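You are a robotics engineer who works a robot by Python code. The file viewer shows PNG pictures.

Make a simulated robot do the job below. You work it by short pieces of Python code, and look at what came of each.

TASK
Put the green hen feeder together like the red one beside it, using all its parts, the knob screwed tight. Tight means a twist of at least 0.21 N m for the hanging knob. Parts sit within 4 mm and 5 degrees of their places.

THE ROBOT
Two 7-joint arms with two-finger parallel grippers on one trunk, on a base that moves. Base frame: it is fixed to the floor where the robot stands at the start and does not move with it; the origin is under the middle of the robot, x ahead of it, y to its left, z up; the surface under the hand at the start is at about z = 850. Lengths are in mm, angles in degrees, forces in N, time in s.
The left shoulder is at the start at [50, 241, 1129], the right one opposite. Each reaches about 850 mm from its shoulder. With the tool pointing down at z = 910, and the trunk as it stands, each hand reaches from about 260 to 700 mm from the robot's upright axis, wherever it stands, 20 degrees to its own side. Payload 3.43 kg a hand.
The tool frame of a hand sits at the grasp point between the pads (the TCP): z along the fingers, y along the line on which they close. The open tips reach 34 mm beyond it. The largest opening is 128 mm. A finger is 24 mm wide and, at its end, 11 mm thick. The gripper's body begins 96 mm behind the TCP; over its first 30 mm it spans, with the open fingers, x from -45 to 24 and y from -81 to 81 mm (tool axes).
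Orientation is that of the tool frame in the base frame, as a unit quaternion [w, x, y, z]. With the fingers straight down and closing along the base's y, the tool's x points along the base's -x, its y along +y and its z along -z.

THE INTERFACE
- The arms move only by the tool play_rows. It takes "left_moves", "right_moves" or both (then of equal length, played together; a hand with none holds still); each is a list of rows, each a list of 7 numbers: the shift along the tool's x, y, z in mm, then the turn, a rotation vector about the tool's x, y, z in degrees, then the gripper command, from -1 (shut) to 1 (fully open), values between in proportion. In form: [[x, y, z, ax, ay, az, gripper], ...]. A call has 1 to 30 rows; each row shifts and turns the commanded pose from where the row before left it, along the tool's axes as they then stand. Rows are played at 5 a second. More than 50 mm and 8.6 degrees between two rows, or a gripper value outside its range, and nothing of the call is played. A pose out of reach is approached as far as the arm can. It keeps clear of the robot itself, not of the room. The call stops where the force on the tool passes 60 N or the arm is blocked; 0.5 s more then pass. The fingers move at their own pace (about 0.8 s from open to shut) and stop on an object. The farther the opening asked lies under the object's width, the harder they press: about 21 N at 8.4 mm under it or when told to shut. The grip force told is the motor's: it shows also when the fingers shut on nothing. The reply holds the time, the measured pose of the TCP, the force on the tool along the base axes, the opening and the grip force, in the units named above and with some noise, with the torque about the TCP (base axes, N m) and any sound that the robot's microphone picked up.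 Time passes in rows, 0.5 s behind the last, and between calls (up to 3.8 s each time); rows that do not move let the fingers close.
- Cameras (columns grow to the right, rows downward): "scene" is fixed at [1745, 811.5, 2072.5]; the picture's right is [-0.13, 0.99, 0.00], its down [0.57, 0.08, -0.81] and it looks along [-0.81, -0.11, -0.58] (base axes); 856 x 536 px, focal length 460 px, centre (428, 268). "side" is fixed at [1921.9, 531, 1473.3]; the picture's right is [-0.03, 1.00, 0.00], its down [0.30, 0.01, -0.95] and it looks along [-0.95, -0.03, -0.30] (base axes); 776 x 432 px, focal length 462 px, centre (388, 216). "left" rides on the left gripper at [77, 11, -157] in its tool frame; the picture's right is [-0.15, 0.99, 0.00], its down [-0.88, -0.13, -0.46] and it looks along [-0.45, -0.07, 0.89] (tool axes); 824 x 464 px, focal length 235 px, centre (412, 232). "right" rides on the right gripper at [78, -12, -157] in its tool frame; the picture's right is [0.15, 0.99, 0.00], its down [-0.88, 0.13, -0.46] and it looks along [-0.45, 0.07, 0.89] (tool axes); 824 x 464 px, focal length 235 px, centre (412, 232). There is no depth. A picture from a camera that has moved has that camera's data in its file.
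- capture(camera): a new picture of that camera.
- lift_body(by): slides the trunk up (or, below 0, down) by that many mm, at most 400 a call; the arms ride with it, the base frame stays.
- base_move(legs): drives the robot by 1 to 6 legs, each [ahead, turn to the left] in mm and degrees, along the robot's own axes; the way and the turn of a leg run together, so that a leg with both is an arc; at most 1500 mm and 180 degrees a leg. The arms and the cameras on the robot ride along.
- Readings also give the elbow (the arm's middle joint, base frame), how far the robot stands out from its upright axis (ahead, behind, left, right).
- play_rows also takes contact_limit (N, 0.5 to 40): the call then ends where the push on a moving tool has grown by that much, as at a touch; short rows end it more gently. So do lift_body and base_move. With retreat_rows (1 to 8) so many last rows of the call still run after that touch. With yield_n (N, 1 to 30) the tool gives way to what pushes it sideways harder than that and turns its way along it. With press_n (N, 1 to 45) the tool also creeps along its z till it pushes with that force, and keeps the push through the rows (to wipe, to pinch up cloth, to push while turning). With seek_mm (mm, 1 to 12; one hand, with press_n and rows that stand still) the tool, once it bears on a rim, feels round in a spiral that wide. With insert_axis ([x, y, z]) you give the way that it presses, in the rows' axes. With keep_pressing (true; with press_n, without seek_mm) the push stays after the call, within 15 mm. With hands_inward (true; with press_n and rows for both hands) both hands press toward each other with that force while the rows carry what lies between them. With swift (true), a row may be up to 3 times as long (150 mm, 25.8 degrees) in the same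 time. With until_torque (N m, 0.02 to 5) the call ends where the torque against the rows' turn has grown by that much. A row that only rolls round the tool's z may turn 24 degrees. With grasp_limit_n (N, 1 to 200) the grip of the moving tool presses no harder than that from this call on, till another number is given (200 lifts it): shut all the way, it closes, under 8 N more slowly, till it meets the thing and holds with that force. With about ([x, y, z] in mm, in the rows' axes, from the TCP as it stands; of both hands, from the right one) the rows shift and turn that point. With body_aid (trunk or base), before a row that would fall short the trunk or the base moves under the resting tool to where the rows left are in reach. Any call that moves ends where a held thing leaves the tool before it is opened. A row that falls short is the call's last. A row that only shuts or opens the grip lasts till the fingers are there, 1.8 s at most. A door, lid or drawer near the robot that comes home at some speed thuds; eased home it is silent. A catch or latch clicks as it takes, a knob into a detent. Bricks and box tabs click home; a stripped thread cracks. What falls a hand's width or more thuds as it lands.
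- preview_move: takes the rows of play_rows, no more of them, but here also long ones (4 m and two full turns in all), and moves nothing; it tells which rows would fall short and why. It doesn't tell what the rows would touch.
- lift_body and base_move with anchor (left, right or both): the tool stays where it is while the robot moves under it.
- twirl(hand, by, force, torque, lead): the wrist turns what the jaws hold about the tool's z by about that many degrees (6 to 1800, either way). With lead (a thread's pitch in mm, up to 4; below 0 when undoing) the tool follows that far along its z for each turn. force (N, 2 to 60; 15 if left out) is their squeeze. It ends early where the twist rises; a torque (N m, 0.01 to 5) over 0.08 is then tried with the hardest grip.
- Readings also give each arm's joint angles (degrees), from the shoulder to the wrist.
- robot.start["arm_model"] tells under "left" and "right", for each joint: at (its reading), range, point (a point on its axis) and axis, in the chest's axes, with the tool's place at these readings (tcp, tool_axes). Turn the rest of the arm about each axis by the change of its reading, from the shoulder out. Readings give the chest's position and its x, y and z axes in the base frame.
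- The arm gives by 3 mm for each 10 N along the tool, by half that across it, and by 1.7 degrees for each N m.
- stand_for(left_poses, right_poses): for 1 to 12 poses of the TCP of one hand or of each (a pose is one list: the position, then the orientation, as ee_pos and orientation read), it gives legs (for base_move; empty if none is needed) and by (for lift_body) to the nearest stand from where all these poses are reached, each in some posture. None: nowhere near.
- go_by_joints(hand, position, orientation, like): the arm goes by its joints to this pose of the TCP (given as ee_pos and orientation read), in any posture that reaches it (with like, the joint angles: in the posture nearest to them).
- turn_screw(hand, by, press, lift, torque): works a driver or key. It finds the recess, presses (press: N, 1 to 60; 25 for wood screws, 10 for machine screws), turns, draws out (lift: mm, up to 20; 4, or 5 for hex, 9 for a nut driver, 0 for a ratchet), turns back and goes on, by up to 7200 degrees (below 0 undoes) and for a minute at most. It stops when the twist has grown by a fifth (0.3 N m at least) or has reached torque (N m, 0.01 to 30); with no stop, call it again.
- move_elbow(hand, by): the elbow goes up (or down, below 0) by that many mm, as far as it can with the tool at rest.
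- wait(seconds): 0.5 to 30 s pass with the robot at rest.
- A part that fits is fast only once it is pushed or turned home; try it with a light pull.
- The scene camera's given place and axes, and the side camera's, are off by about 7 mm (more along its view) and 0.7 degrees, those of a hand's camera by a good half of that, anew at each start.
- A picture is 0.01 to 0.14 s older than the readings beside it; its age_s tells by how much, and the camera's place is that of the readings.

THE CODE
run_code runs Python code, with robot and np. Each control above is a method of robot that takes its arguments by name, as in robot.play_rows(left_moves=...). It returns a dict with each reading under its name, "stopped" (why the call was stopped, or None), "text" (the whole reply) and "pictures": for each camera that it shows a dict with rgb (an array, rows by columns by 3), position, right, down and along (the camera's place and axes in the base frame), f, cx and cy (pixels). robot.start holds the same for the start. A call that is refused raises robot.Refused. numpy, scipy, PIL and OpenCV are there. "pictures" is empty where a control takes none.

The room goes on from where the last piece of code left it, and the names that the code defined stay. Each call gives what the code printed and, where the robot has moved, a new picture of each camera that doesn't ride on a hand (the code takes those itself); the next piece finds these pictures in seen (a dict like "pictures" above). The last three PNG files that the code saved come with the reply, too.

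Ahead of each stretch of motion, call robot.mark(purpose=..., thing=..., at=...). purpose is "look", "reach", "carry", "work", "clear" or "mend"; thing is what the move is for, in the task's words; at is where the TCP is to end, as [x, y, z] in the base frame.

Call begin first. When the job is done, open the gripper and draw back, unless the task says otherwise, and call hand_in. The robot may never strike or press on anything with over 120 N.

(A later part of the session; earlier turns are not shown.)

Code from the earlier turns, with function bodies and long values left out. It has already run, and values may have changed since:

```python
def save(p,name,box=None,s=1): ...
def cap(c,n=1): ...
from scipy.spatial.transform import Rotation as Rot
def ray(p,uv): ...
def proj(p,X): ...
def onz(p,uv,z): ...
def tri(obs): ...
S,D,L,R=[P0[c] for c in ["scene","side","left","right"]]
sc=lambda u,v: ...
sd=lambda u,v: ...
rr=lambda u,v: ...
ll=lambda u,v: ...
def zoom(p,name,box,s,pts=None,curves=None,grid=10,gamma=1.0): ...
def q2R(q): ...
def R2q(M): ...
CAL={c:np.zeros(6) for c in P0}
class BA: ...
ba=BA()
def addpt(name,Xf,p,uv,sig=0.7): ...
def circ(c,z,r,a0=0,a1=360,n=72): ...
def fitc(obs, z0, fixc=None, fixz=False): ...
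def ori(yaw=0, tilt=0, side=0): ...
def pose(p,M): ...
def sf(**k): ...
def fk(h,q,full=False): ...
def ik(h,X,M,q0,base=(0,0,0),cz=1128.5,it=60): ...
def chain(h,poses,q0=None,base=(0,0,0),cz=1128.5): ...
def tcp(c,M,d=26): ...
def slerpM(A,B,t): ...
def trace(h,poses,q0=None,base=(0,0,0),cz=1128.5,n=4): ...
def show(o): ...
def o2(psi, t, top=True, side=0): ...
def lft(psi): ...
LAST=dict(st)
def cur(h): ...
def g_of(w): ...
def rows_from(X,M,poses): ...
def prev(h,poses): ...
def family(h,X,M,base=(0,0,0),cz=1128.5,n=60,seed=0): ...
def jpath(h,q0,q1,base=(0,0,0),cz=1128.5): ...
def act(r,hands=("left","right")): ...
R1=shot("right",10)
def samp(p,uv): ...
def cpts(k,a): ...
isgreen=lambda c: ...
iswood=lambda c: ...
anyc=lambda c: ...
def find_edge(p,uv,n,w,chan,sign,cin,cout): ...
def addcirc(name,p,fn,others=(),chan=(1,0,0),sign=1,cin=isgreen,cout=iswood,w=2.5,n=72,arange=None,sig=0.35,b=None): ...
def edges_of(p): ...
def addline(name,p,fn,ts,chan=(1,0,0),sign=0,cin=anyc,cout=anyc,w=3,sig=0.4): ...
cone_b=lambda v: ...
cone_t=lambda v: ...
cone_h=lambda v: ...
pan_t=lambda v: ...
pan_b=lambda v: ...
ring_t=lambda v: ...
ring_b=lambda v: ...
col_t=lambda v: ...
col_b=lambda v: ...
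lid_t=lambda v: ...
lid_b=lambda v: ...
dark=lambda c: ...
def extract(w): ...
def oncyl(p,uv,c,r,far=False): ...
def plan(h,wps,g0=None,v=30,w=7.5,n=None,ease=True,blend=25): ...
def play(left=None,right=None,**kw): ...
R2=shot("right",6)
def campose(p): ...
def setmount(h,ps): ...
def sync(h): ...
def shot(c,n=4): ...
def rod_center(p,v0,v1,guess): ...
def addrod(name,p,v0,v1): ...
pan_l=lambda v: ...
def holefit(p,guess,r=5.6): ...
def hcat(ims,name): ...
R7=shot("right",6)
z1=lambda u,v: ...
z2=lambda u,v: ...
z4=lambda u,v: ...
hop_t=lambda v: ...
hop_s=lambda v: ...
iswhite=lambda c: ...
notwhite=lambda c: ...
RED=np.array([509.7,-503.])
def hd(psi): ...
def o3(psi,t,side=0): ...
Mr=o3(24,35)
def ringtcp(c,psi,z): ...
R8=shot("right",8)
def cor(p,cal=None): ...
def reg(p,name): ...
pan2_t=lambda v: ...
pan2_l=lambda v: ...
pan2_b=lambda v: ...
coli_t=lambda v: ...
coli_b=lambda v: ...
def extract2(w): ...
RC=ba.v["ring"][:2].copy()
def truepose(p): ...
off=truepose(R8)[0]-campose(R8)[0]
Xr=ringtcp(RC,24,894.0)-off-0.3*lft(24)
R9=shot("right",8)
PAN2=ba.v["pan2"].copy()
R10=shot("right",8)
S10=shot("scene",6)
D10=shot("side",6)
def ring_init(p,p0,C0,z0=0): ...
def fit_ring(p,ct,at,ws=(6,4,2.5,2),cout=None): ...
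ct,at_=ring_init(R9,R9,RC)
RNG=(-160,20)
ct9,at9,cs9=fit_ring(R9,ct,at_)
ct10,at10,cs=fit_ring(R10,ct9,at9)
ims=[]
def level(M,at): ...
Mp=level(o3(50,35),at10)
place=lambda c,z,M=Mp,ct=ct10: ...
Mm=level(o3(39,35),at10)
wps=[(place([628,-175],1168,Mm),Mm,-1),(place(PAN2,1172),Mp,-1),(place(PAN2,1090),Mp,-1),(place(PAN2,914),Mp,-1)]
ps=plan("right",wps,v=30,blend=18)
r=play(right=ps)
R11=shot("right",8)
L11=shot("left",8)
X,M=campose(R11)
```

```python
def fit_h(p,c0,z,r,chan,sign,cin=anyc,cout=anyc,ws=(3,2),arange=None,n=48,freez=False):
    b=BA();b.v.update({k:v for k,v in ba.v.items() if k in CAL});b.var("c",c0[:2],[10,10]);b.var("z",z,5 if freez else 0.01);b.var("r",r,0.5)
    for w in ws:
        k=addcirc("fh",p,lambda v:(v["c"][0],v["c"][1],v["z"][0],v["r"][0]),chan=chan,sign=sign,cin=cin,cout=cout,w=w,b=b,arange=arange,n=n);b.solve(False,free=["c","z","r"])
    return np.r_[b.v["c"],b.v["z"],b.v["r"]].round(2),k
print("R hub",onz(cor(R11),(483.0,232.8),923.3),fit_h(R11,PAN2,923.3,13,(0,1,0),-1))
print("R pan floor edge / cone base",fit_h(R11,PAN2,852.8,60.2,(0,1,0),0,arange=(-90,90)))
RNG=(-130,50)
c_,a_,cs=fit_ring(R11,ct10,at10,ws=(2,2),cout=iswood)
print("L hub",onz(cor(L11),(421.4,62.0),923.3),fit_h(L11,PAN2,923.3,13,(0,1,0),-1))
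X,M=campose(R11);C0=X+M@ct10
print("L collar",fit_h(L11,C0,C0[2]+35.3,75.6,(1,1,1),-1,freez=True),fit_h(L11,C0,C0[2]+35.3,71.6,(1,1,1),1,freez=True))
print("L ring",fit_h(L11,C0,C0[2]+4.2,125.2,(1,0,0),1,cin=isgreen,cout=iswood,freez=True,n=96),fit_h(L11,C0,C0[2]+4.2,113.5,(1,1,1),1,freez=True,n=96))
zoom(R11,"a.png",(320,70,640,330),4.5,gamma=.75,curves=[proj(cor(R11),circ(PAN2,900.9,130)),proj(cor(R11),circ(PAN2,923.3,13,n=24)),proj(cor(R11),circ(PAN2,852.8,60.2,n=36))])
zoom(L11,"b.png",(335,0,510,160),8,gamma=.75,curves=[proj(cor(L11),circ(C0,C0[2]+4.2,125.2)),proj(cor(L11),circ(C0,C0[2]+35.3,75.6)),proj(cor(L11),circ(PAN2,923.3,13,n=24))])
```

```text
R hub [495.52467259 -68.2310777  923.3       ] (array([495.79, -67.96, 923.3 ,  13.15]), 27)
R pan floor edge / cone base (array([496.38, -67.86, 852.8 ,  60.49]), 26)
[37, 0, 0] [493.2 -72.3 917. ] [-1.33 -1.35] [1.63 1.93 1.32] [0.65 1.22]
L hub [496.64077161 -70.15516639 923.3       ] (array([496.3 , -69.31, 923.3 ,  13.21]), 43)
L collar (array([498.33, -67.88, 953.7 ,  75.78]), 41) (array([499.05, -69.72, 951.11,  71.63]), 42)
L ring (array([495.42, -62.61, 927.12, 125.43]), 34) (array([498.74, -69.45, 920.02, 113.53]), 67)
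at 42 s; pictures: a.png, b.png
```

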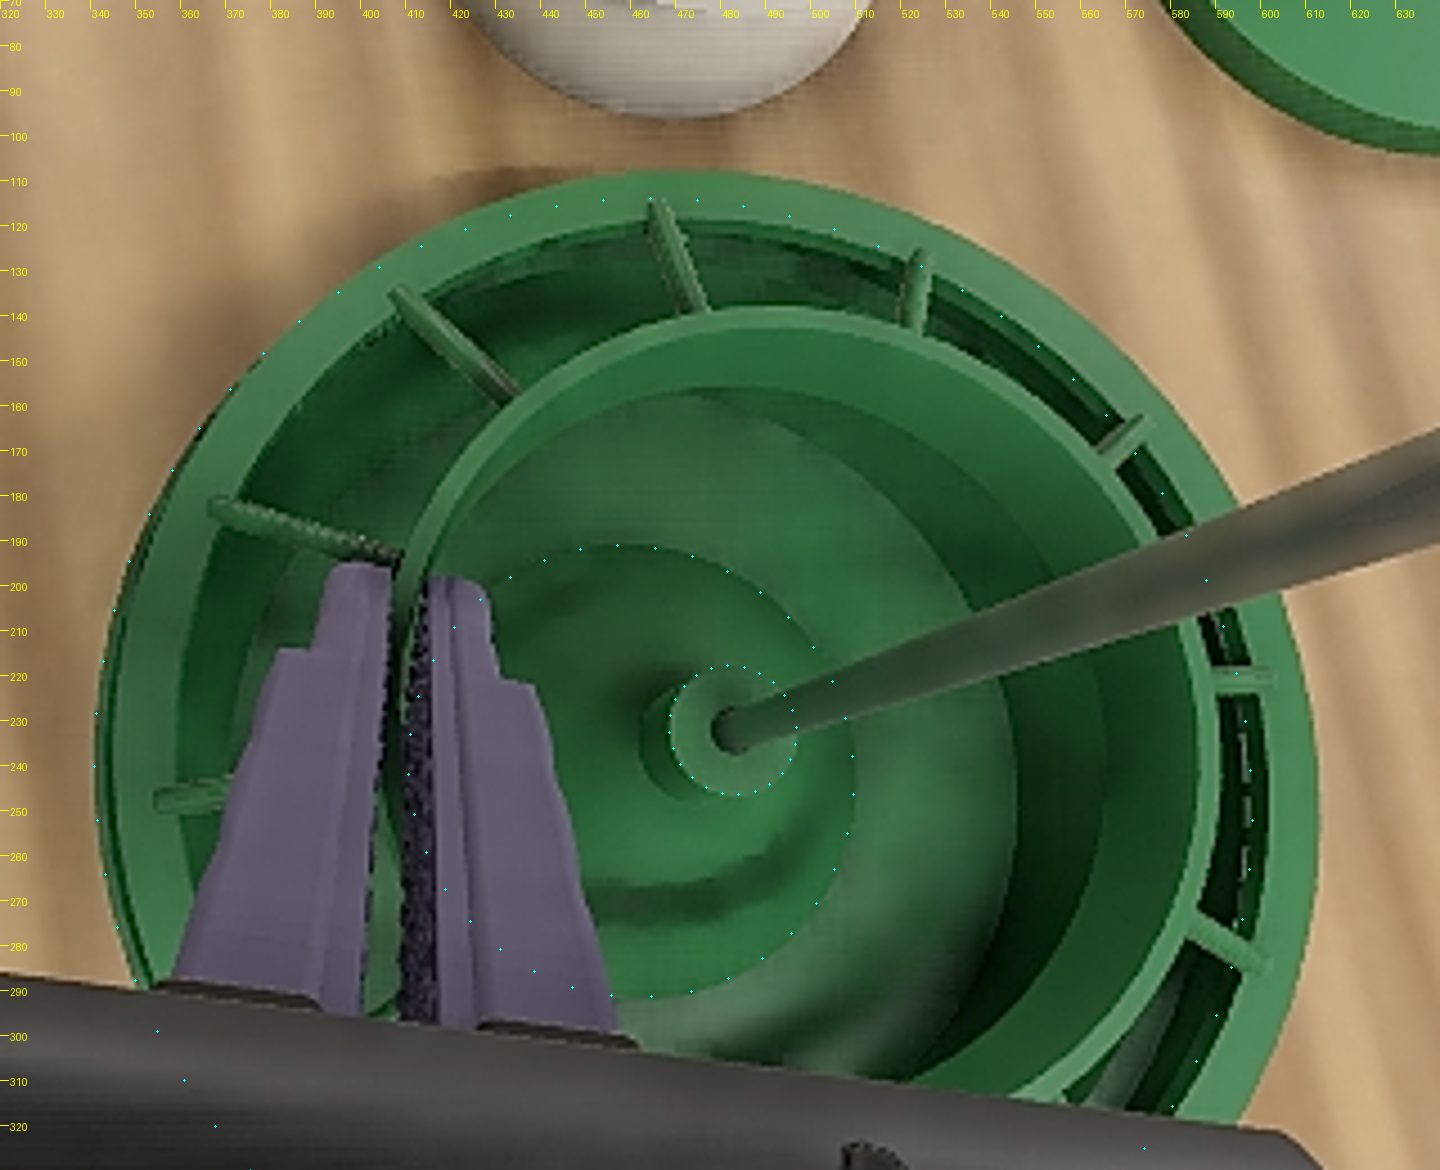

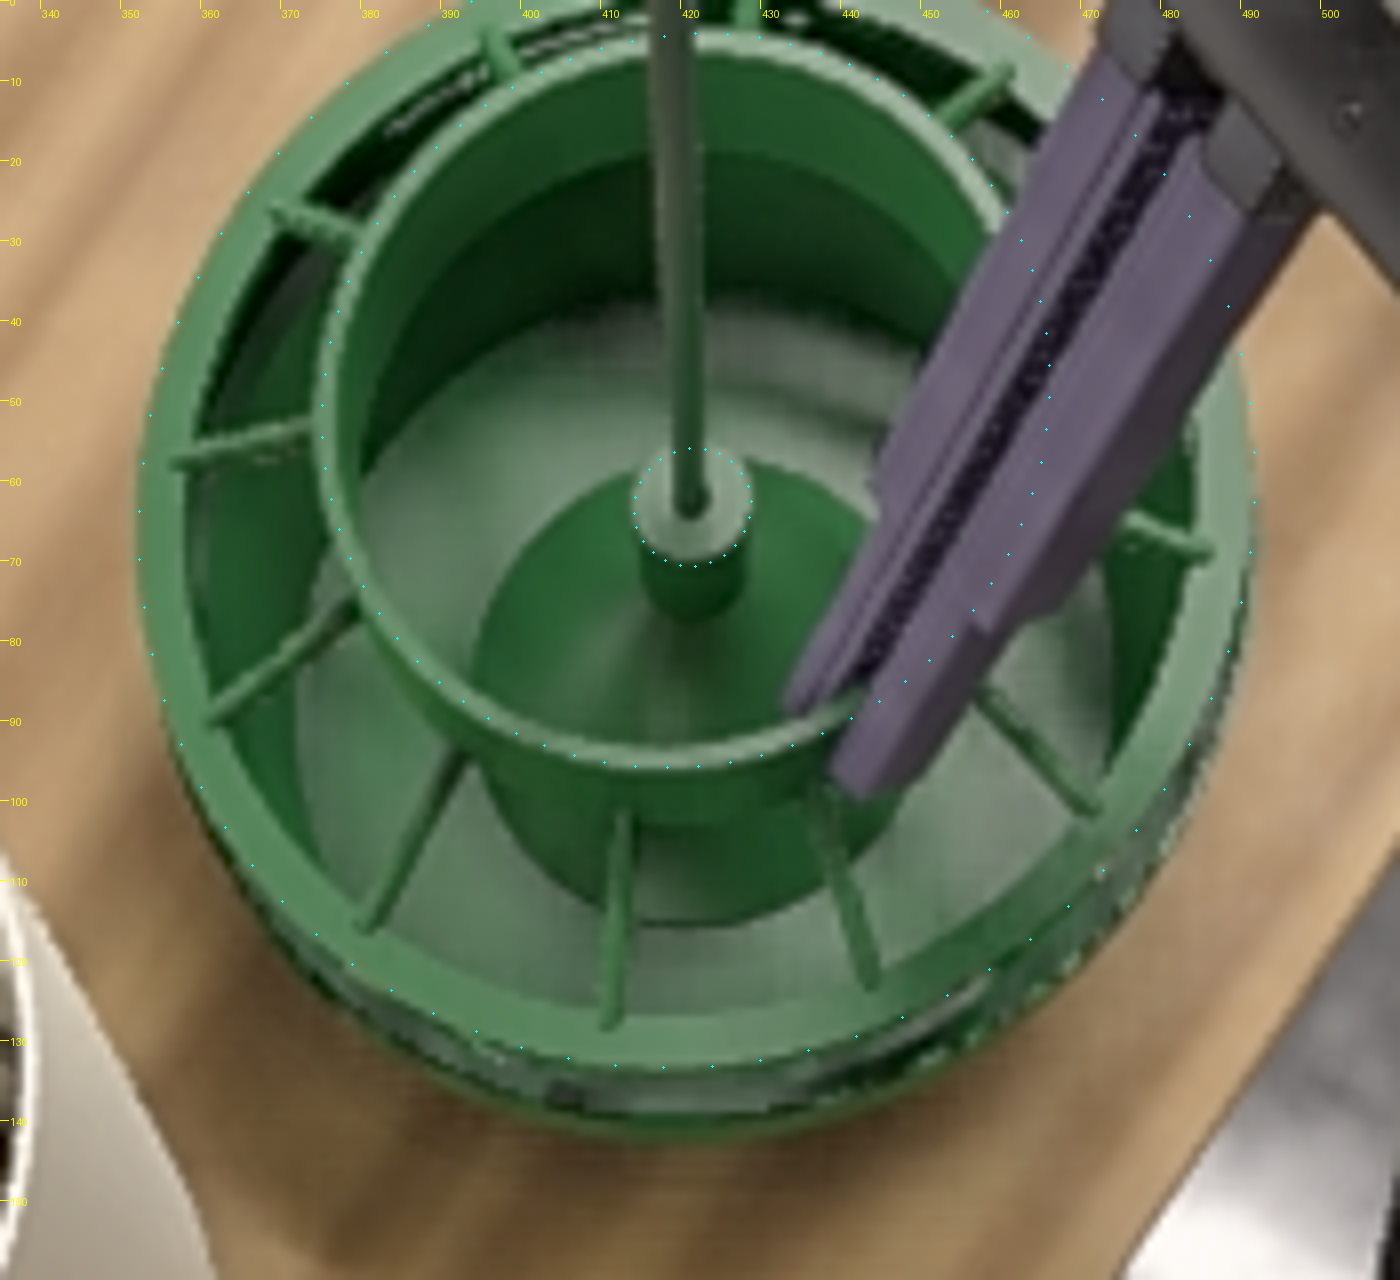

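```python
X,M=sync("right");d=np.array([-2.3,1.7,0])
ps=[(X+d+[0,0,-z],Mp,-1) for z in (6,11,15,18,21,24,27,29)]
r=play(right=ps,contact_limit=3.5)
R12=shot("right",8);L12=shot("left",8)
X,M=campose(R12);print("ring",X+M@ct10,M@at10,"by reading",np.array(r["right_ee_pos"])+M@ct10)
zoom(R12,"a.png",(320,70,640,330),4.5,gamma=.75);zoom(L12,"b.png",(335,0,510,160),8,gamma=.75)
```

```text
t 44.0 stopped: stopped in row 7 (right hand): the force on the tool changed by as much as was asked; the commanded pose now lies on the row's line, as far along as the tool got
  right [434.8, -28.4, 938.6] [-0.13, 0.865, 0.402, 0.271] F [0.1, -0.7, 0.6] T [-0.09, 0.13, 0.01] w 5.2 gf 21.5 q [90.9, 41.0, -90.8, 125.2, -111.0, 60.9, 40.0]
  > right joints allow a turn about the tool's z of: [140.0, -250.0]
  > stopped in row 7 (right hand): the force on the tool changed by as much as was asked; the commanded pose now lies on the row's line, as far along as the tool got
ring [495.58557392 -67.92571101 893.53455206] [-7.08816349e-04  9.57394772e-05  9.99999744e-01] by reading [497.61630307 -66.86468647 893.6285434 ]
at 44 s; pictures: scene, side, a.png, b.png
```

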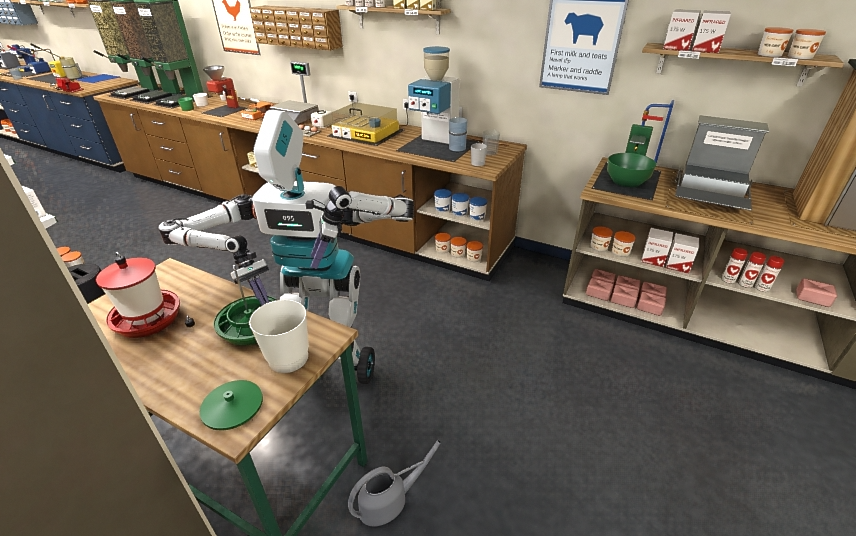

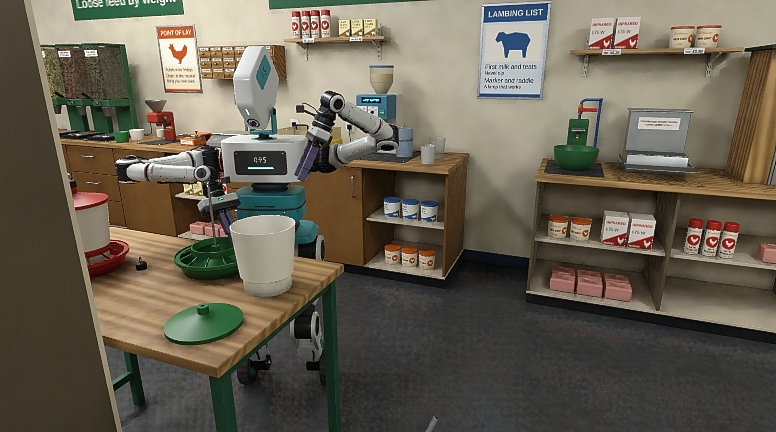

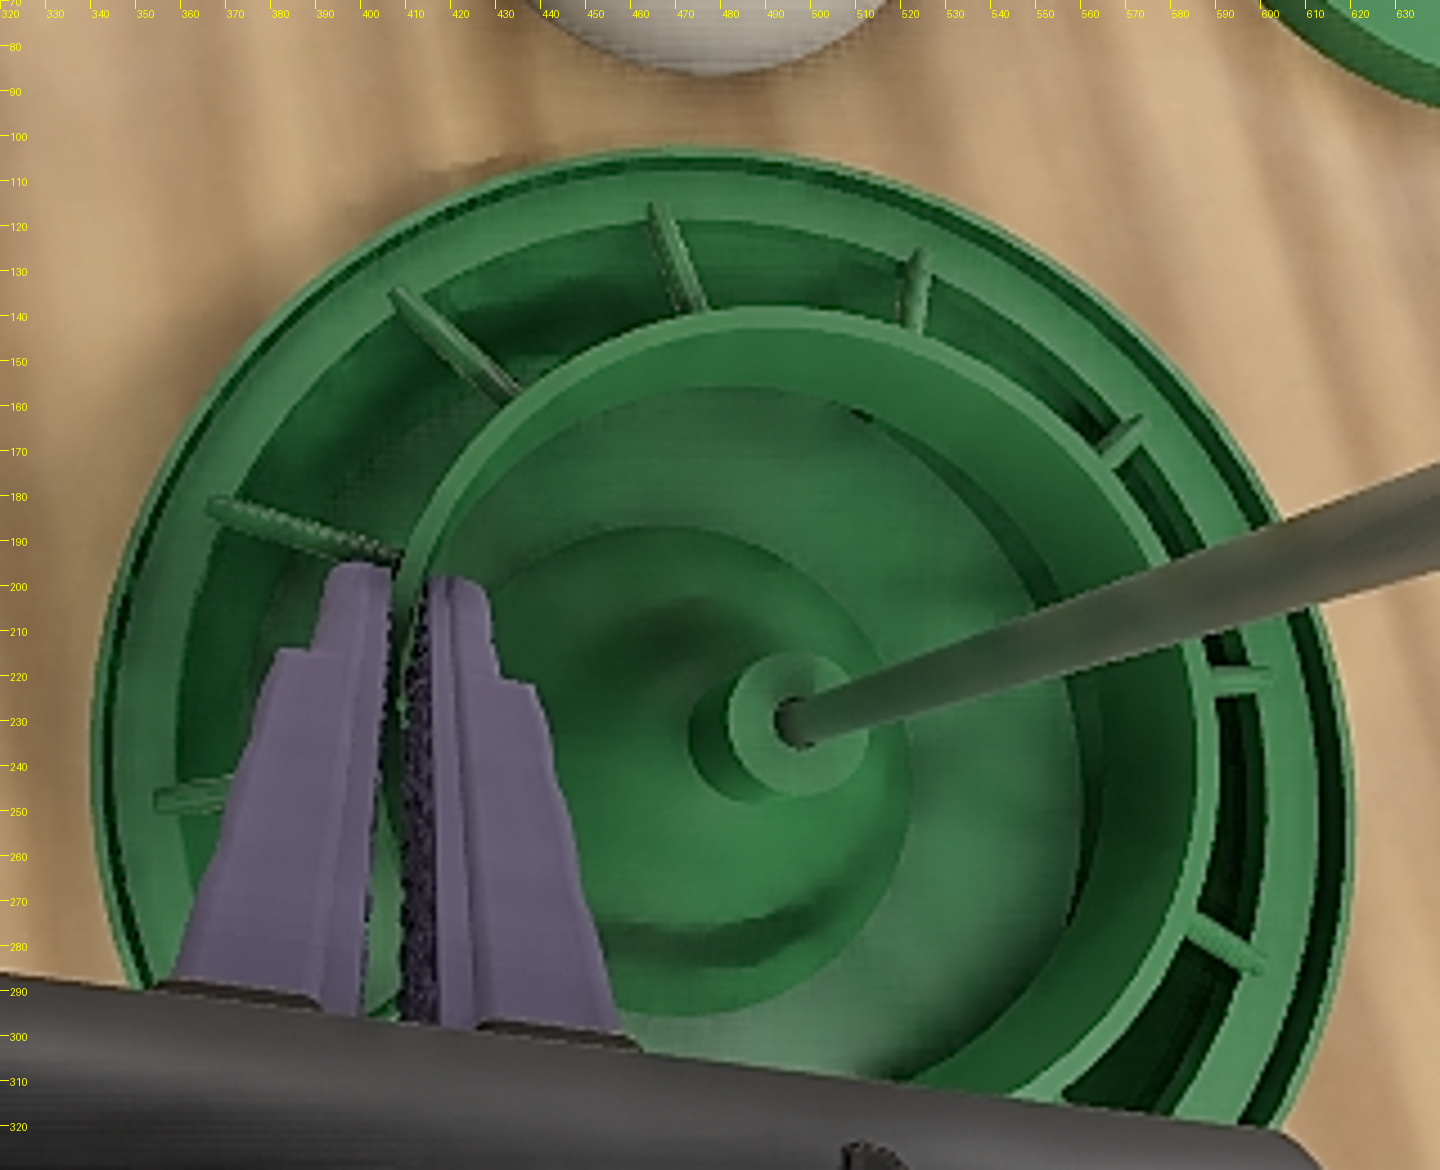

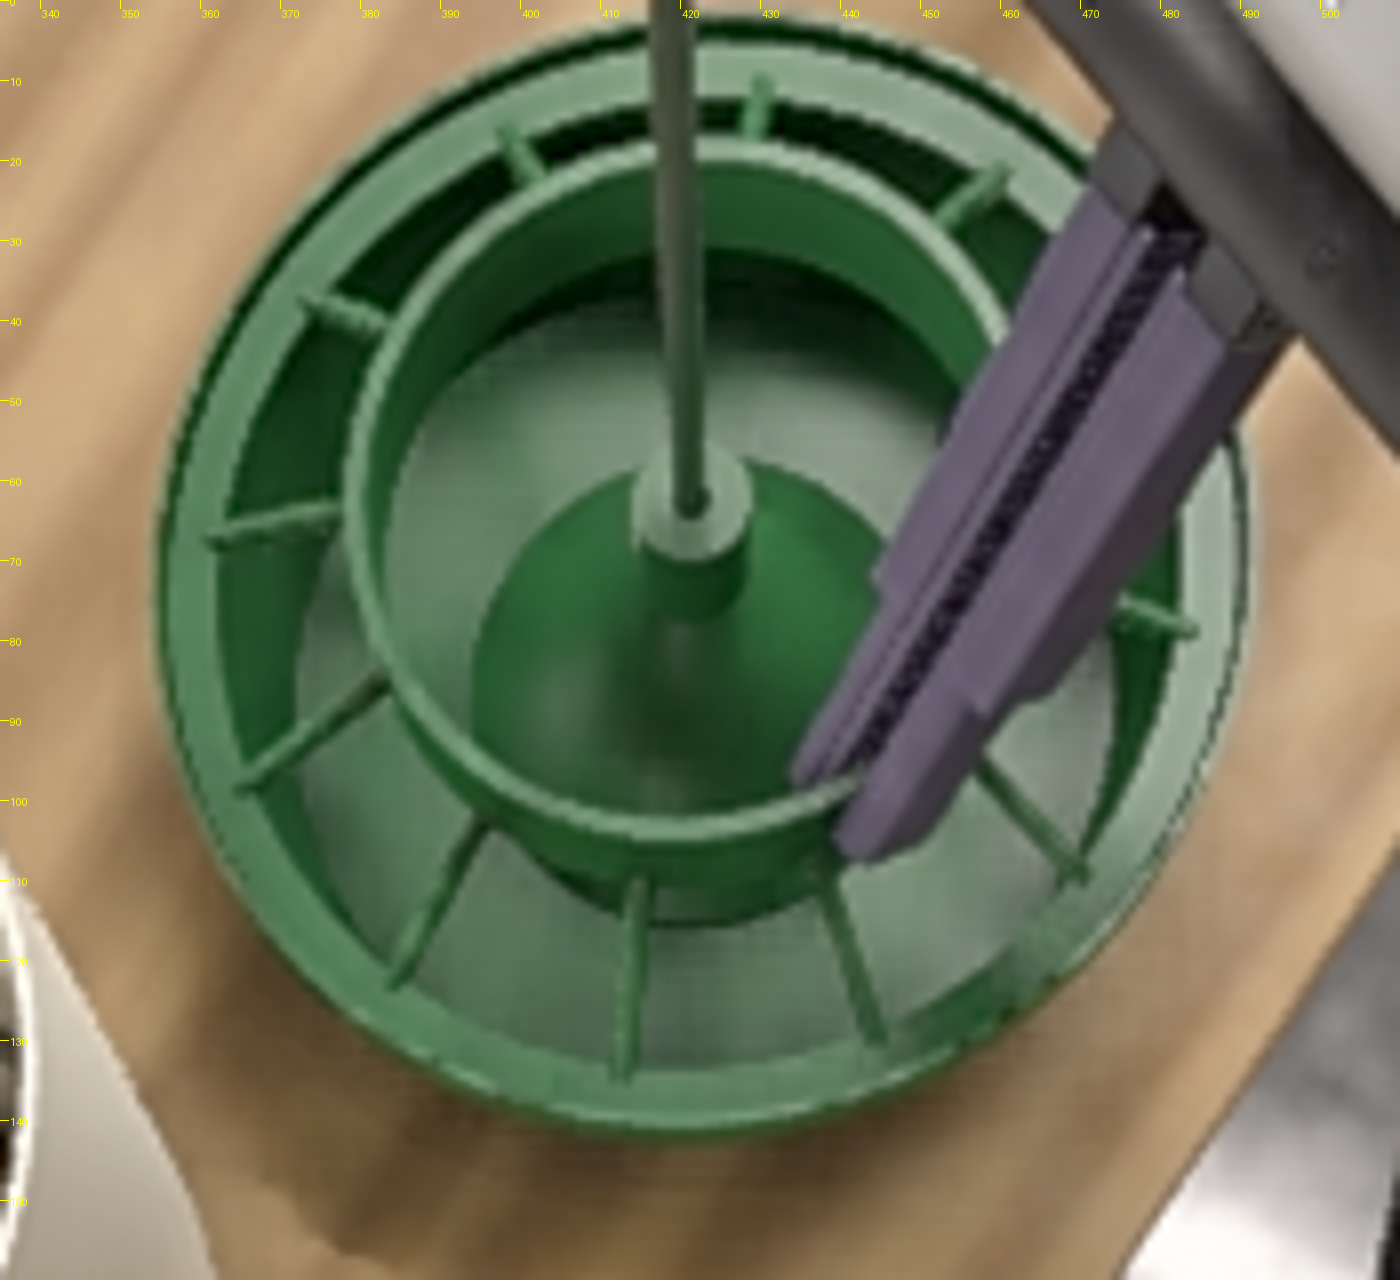

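```python
ba.var("knob",[523,-315,15.5,20],[6,6,3,5])
kn_b=lambda v:(v["knob"][0],v["knob"][1],v["zt"][0],v["knob"][2]);kn_t=lambda v:(v["knob"][0],v["knob"][1],v["zt"][0]+v["knob"][3],v["knob"][2])
isblk=lambda c:(c.max(-1)<110)&(c[...,0]<1.5*c[...,2]+10)
for w in (3,2,1.5):
    for k,p in dict(R=R,R1=R1,R2=R2,L=L).items():
        addcirc("nb"+k,p,kn_b,[kn_t],cin=isblk,w=w,n=32);addcirc("nt"+k,p,kn_t,[kn_b],cin=isblk,w=w,n=32)
    ba.solve(False,free=["knob"])
K=ba.v["knob"];print(K,ba.sd["knob"],ba.v["zt"])
ims=[]
for p in (R,R1,R2,L):
    c=cor(p);u=proj(c,[K[0],K[1],870]).round().astype(int)
    ims.append(zoom(p,None,(u[0]-25,u[1]-25,u[0]+25,u[1]+25),8,curves=[proj(c,circ(K,849.4,K[2],n=24)),proj(c,circ(K,849.4+K[3],K[2],n=24))],pts=[proj(c,[K[0],K[1],z]) for z in (870,880,890,900)],gamma=.6))
hcat(ims,"a.png")
ims=[]
for p in (S,D):
    c=cor(p);u=proj(c,[*RED,1130]).round().astype(int)
    ims.append(zoom(p,None,(u[0]-22,u[1]-25,u[0]+22,u[1]+25),16,pts=[proj(c,[*RED,z]) for z in range(1090,1180,10)],gamma=.7))
hcat(ims,"b.png")
LD=ba.v["lid"];print(LD,oncyl(R7,(1305/2,211/2),LD,13.5),oncyl(R10,(320+327/4.5,70+202/4.5),LD,13.5))
print(np.linalg.norm(onz(cor(R7),(1345/2,172/2),LD[2])-onz(cor(R7),(1310/2,166/2),LD[2])))
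zoom(R7,"c.png",(620,60,690,120),14,curves=[proj(cor(R7),circ(LD,LD[2],13.5,n=36)),proj(cor(R7),circ(LD,LD[2],4.6,n=16))])
```

```text
[ 519.06530805 -313.19786609   16.31073391   18.90903345] [0.18844383 0.10355014 0.12728113 0.38524676] [849.42448491]
[866.04359276  36.72645528 902.9019033 ] [864.92181563  23.27314282 882.86732236] [855.59498879  28.17796564 882.80568256]
24.47519290596108
at 44 s; pictures: a.png, b.png, c.png
```

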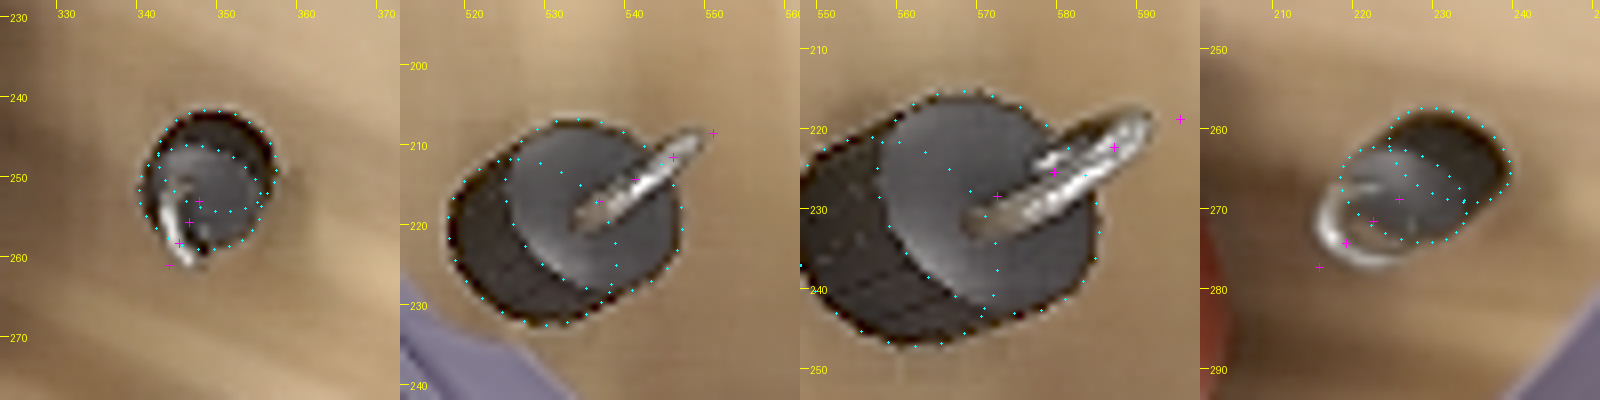

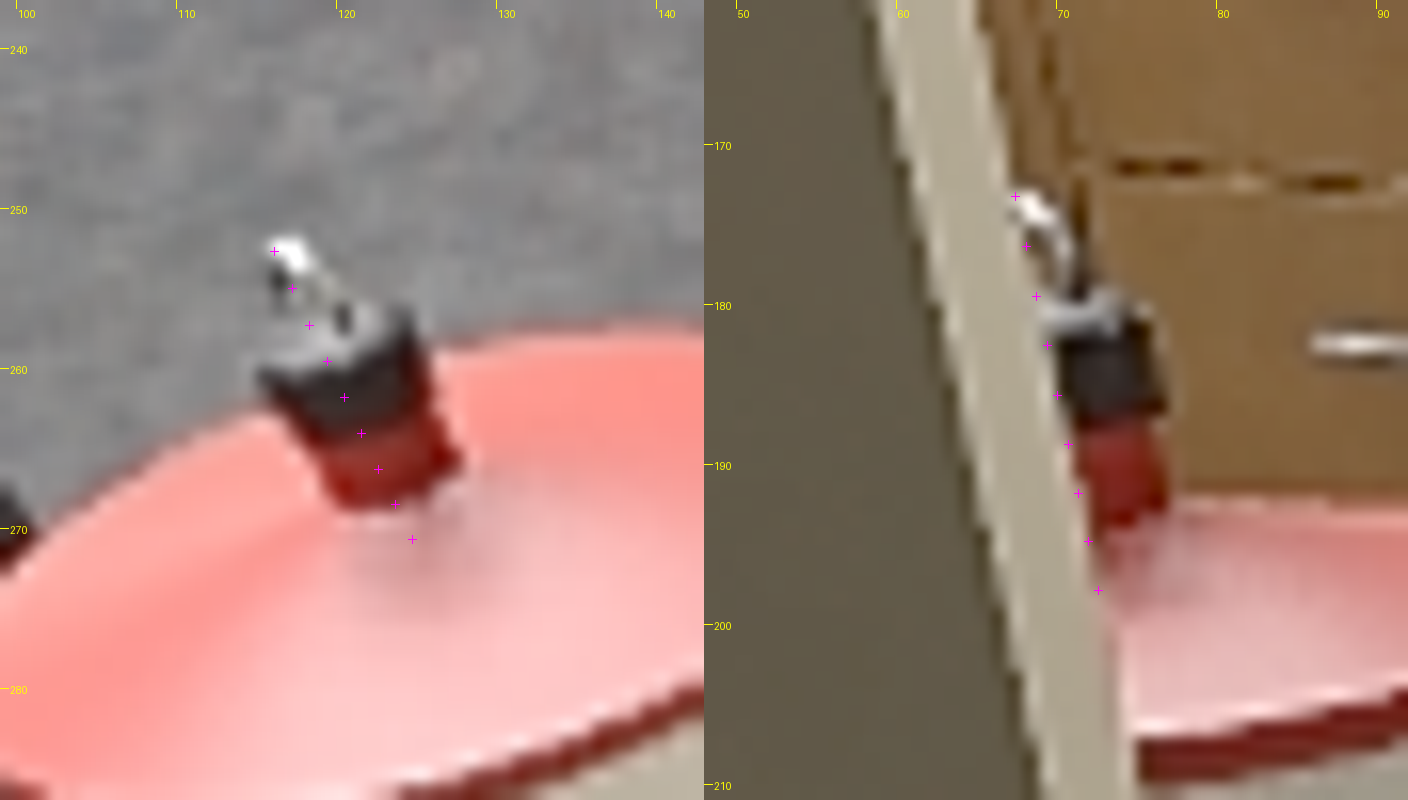

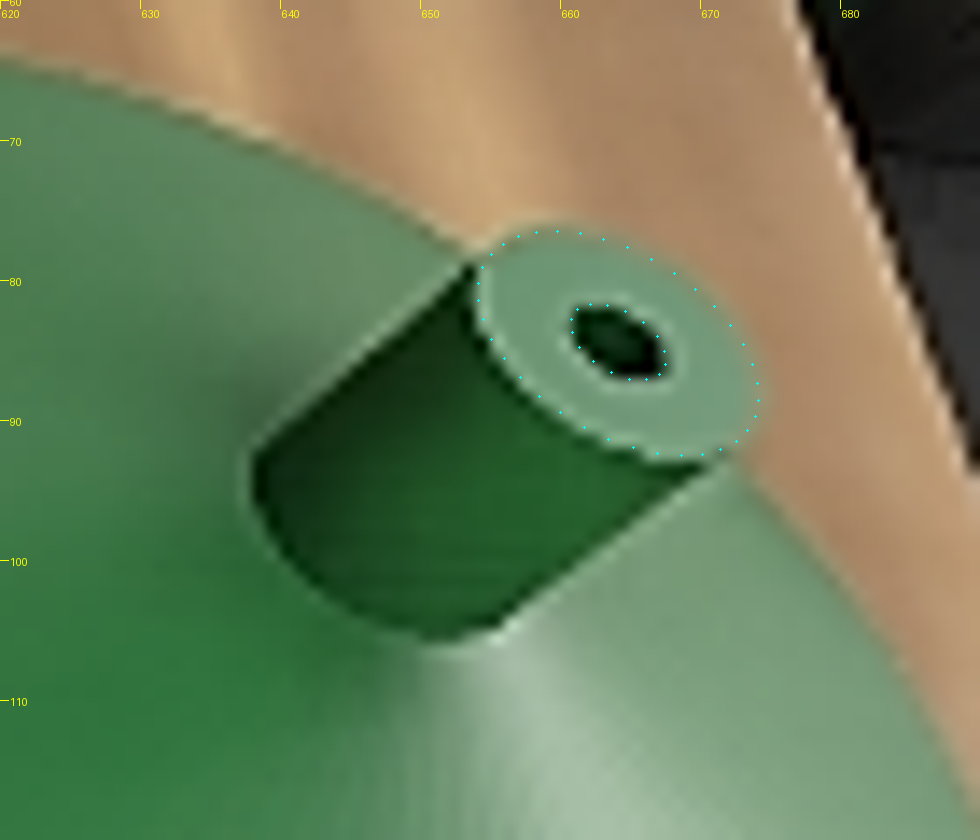

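```python
print("red",fitc([rr(395,345),rr(560,211),rr(852,460),ll(178,380),ll(520,609),(R1,np.array([1200/2,503/2])),z2(1120,964),sc(120,410),sc(450,325)],901,fixz=True))
HOPC=ba.v["hop"][:2].copy();HZ=ba.v["hop"][2]
def ohop(psi,t=30,s=5.5): return Rot.from_rotvec(-np.radians(s)*hd(psi)).as_matrix()@o3(psi,t)
def hoptcp(c,psi,zrim,M=None,depth=45):
    M=ohop(psi) if M is None else M
    corner=np.r_[c[:2],zrim-depth]+lft(psi)*(88.9-depth*np.tan(np.radians(5.5)))+hd(psi)*2.6
    return corner-M@np.array([-12,0,34.])
Mk=ori(-95,0);Xk=np.array([519.1,-313.2,886.5])
o=trace("right",[("back",np.array([415,-50,978.]),o3(50,35)),("w1",np.array([412,-170,990.]),o3(58,32)),("w2",np.array([480,-280,975.]),o3(76,13)),("knob",Xk,Mk),("wait",np.array([380,-290,1050.]),o3(65,35))],LAST["right_joint angles"]);show(o)
B=(100,0,0)
show(trace("right",[("wait",np.array([480,-290,1050.]),o3(65,35)),("up",np.array([490,-200,1200.]),ori(-100,-10)),("rod",np.array([496,-68,1180.]),ori(-95,0))],o[-1][3],B))
for p1 in (35,25):
    p2=p1-90;print(p1)
    Xh=hoptcp(HOPC,p1,HZ);Mh=ohop(p1)
    o=trace("left",[("pre",Xh-Mh[:,2]*60+[-100,0,20],Mh)],LAST["left_joint angles"],n=8);show(o)
    o=trace("left",[("hop",Xh,Mh),("up",hoptcp(HOPC+[-20,-30],p1-55,1345),ohop(p1-55)),("over",hoptcp(PAN2,p2,1358),ohop(p2)),("down",hoptcp(PAN2,p2,1082),ohop(p2))],o[-1][3],B);show(o)
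    for t in (45,40):
        show(trace("left",[("lid",tcp([866,37,897],o3(-15,t)),o3(-15,t)),("over",tcp([496,-68,1200],o3(-50,t)),o3(-50,t)),("down",tcp([496,-68,1120],o3(-50,t)),o3(-50,t))],o[-1][3],B))
```

```text
red (array([ 507.1, -499.8, 2048. ,  129.6]), array([ 1. ,  1.4,  2.1, -2.7, -0.1, -0.8, -1.5,  0.8, -0. ]))
  back     err  0.0 marg  14 [  94   46  -85  130 -104   66   38] el [ 280. -449. 1148.] wr [ 328. -154. 1171.]
  w1       err  0.0 marg  14 [ 93  69 -80 128 -83  67   2] el [ 181. -522. 1139.] wr [ 346. -276. 1190.]
  w2       err  0.0 marg  24 [100  60 -89  97 -76  88 -37] el [ 221. -498. 1159.] wr [ 467. -331. 1205.]
  knob     err  0.0 marg  28 [ 95  50 -99  86 -86  85 -50] el [ 262. -468. 1146.] wr [ 519. -313. 1123.]
  wait     err  0.0 marg  25 [104  88 -81 119 -60  79 -30] el [  77. -550. 1138.] wr [ 323. -413. 1243.]
  wait     err  0.0 marg  25 [ 99  88 -76 119 -60  80 -30] el [ 177. -550. 1138.] wr [ 423. -413. 1243.]
  up       err  0.0 marg  11 [139  45 -99  92 -48 104 -26] el [ 306. -446. 1302.] wr [ 483. -240. 1432.]
  rod      err  0.0 marg  13 [ 139   19 -104   83  -45   99  -22] el [ 349. -323. 1352.] wr [ 496.  -68. 1416.]
35
  pre      err  0.0 marg  21 [ 133   39 -104  113  -85   94  105] el [ 236.  423. 1298.] wr [ 357.  148. 1316.]
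  hop      err  0.0 marg  23 [ 123   42 -106  115  -96   89  106] el [ 358.  433. 1256.] wr [ 485.  161. 1245.]
  up       err  0.0 marg  16 [138  25 -94  49 -66  99  12] el [ 346.  356. 1341.] wr [ 548.  256. 1539.]
  over     err  0.0 marg  17 [139   8 -90  46 -47  97   0] el [ 352.  264. 1363.] wr [ 514.   94. 1552.]
  down     err  0.0 marg  29 [114  29 -93 101 -72  64  20] el [ 406.  373. 1244.] wr [ 514.   94. 1276.]
  lid      err  0.0 marg  33 [  89   10  -99   54 -114   45   43] el [ 459.  277. 1122.] wr [ 687.   85. 1082.]
  over     err  0.0 marg  34 [124  26 -73 110 -81  73  45] el [ 386.  360. 1292.] wr [ 377.   74. 1385.]
  down     err  0.0 marg  22 [118  28 -80 122 -91  66  53] el [ 399.  371. 1262.] wr [ 377.   74. 1305.]
  lid      err  0.0 marg  29 [  90    6  -97   46 -106   49   33] el [ 460.  256. 1124.] wr [ 703.   81. 1098.]
  over     err  0.0 marg  38 [125  23 -74 105 -76  77  42] el [ 387.  345. 1301.] wr [ 388.   61. 1401.]
  down     err  0.0 marg  27 [120  26 -80 117 -85  69  49] el [ 399.  358. 1273.] wr [ 388.   61. 1321.]
25
  pre      err  0.0 marg  24 [ 130   45 -101  113  -88   91   92] el [ 230.  448. 1275.] wr [ 361.  181. 1316.]
  hop      err  0.0 marg  25 [ 119   47 -103  115  -98   86   93] el [ 349.  454. 1235.] wr [ 490.  189. 1245.]
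  up       err  0.0 marg  14 [135  21 -93  37 -63 101  -3] el [ 360.  333. 1338.] wr [ 574.  267. 1539.]
  over     err  0.0 marg  14 [138   1 -92  33 -43 101 -15] el [ 359.  228. 1358.] wr [ 542.   88. 1552.]
  down     err  0.0 marg  27 [113  26 -94  94 -65  65   4] el [ 414.  359. 1242.] wr [ 542.   88. 1276.]
  lid      err  0.0 marg  33 [  90   10 -100   54 -113   44   43] el [ 459.  276. 1124.] wr [ 687.   85. 1082.]
  over     err  0.0 marg  34 [124  26 -74 110 -80  73  45] el [ 385.  360. 1293.] wr [ 377.   74. 1385.]
  down     err  0.0 marg  22 [118  28 -80 122 -91  66  53] el [ 399.  371. 1262.] wr [ 377.   74. 1305.]
  lid      err  0.0 marg  29 [  90    6  -98   46 -105   49   33] el [ 460.  256. 1126.] wr [ 703.   81. 1098.]
  over     err  0.0 marg  38 [125  23 -74 105 -76  77  42] el [ 386.  345. 1301.] wr [ 388.   61. 1401.]
  down     err  0.0 marg  27 [120  26 -80 117 -85  69  49] el [ 399.  358. 1274.] wr [ 388.   61. 1321.]
at 44 s; pictures: none, as the robot has not moved
```

```python
X,M=sync("right");sync("left")
robot.mark(purpose="clear",thing="green grille ring",at=[float(a) for a in X-M[:,2]*42])
ps=[(X,M,g_of(16)),(X,M,g_of(22)),(X-M[:,2]*6,M,g_of(22)),(X-M[:,2]*22,M,g_of(22)),(X-M[:,2]*42+[0,0,3],M,g_of(22))]
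r=play(right=ps);sync("right")
robot.mark(purpose="reach",thing="hanging knob",at=[float(a) for a in Xk])
P1=35;Xh=hoptcp(HOPC,P1,HZ);Mh=ohop(P1);Xhp=Xh-Mh[:,2]*62+[0,0,22]
pr=plan("right",[(np.array([410,-165,992.]),o3(57,32),g_of(34)),(np.array([480,-275,978.]),o3(76,13),g_of(52)),(Xk+[0,0,48],Mk,g_of(60))],n=16,blend=40)
pl=plan("left",[(Xhp+[-100,0,0],Mh,g_of(36))],n=16)
for ps,h in((pr,"right"),(pl,"left")):
    rw=np.array(rows_from(*cur(h),ps));print(np.linalg.norm(rw[:,:3],axis=1).max(),np.linalg.norm(rw[:,3:6],axis=1).max())
    print(robot.preview_move(**{h+"_moves":rw.tolist()})["text"])
r=play(left=pl,right=pr)
print(r["right_elbow"],r["left_elbow"])
R13=shot("right",8);L13=shot("left",8)
print(R13["X"],L13["X"],Xhp)
print(fit_h(R13,K,849.4+18.9,16.2,(1,0,0),1,cin=isblk,cout=iswood,n=32))
save(R13,"a.png",s=2);save(L13,"b.png",s=2)
zoom(R13,"c.png",(360,160,460,260),10,curves=[proj(cor(R13),circ(K,849.4,K[2],n=24)),proj(cor(R13),circ(K,849.4+K[3],K[2],n=24))],gamma=.6)
```

```text
t 46.3 stopped: None
  right [418.7, -47.4, 977.5] [-0.13, 0.865, 0.401, 0.271] F [0.8, 0.9, -0.1] T [0.03, 0.02, 0.0] w 22.6 gf 0.2 q [94.9, 45.4, -86.8, 129.2, -103.9, 64.1, 38.5]
  > right joints allow a turn about the tool's z of: [140.0, -210.0]
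21.963498013617773 4.967591004817107
every row is in reach
4.645650609463195 7.231802966428724
every row is in reach
t 50.1 stopped: None
  left [462.5, 199.4, 1115.8] [-0.036, 0.917, 0.3, 0.26] F [-0.3, 0.1, 0.5] T [-0.05, 0.0, -0.01] w 36.7 gf 0.0 q [137.5, 38.4, -108.9, 112.9, -82.4, 90.4, 104.2]
  right [520.2, -314.0, 935.1] [0.003, 0.737, 0.676, 0.0] F [-1.0, 0.0, 0.3] T [-0.01, 0.0, -0.01] w 60.3 gf 0.0 q [96.7, 50.4, -92.9, 85.2, -86.2, 92.5, -50.3]
  > left joints allow a turn about the tool's z of: [270.0, -70.0]
  > right joints allow a turn about the tool's z of: [220.0, -120.0]
[262.6, -466.5, 1155.2] [227.3, 418.6, 1314.2]
[ 519.11761736 -313.93414195  934.61612315] [ 461.01669751  201.27667314 1114.40503155] [ 564.22827201  198.98251514 1116.67163103]
(array([ 519.33, -312.89,  868.3 ,   16.84]), 21)
at 50 s; pictures: scene, side, a.png, b.png, c.png
```

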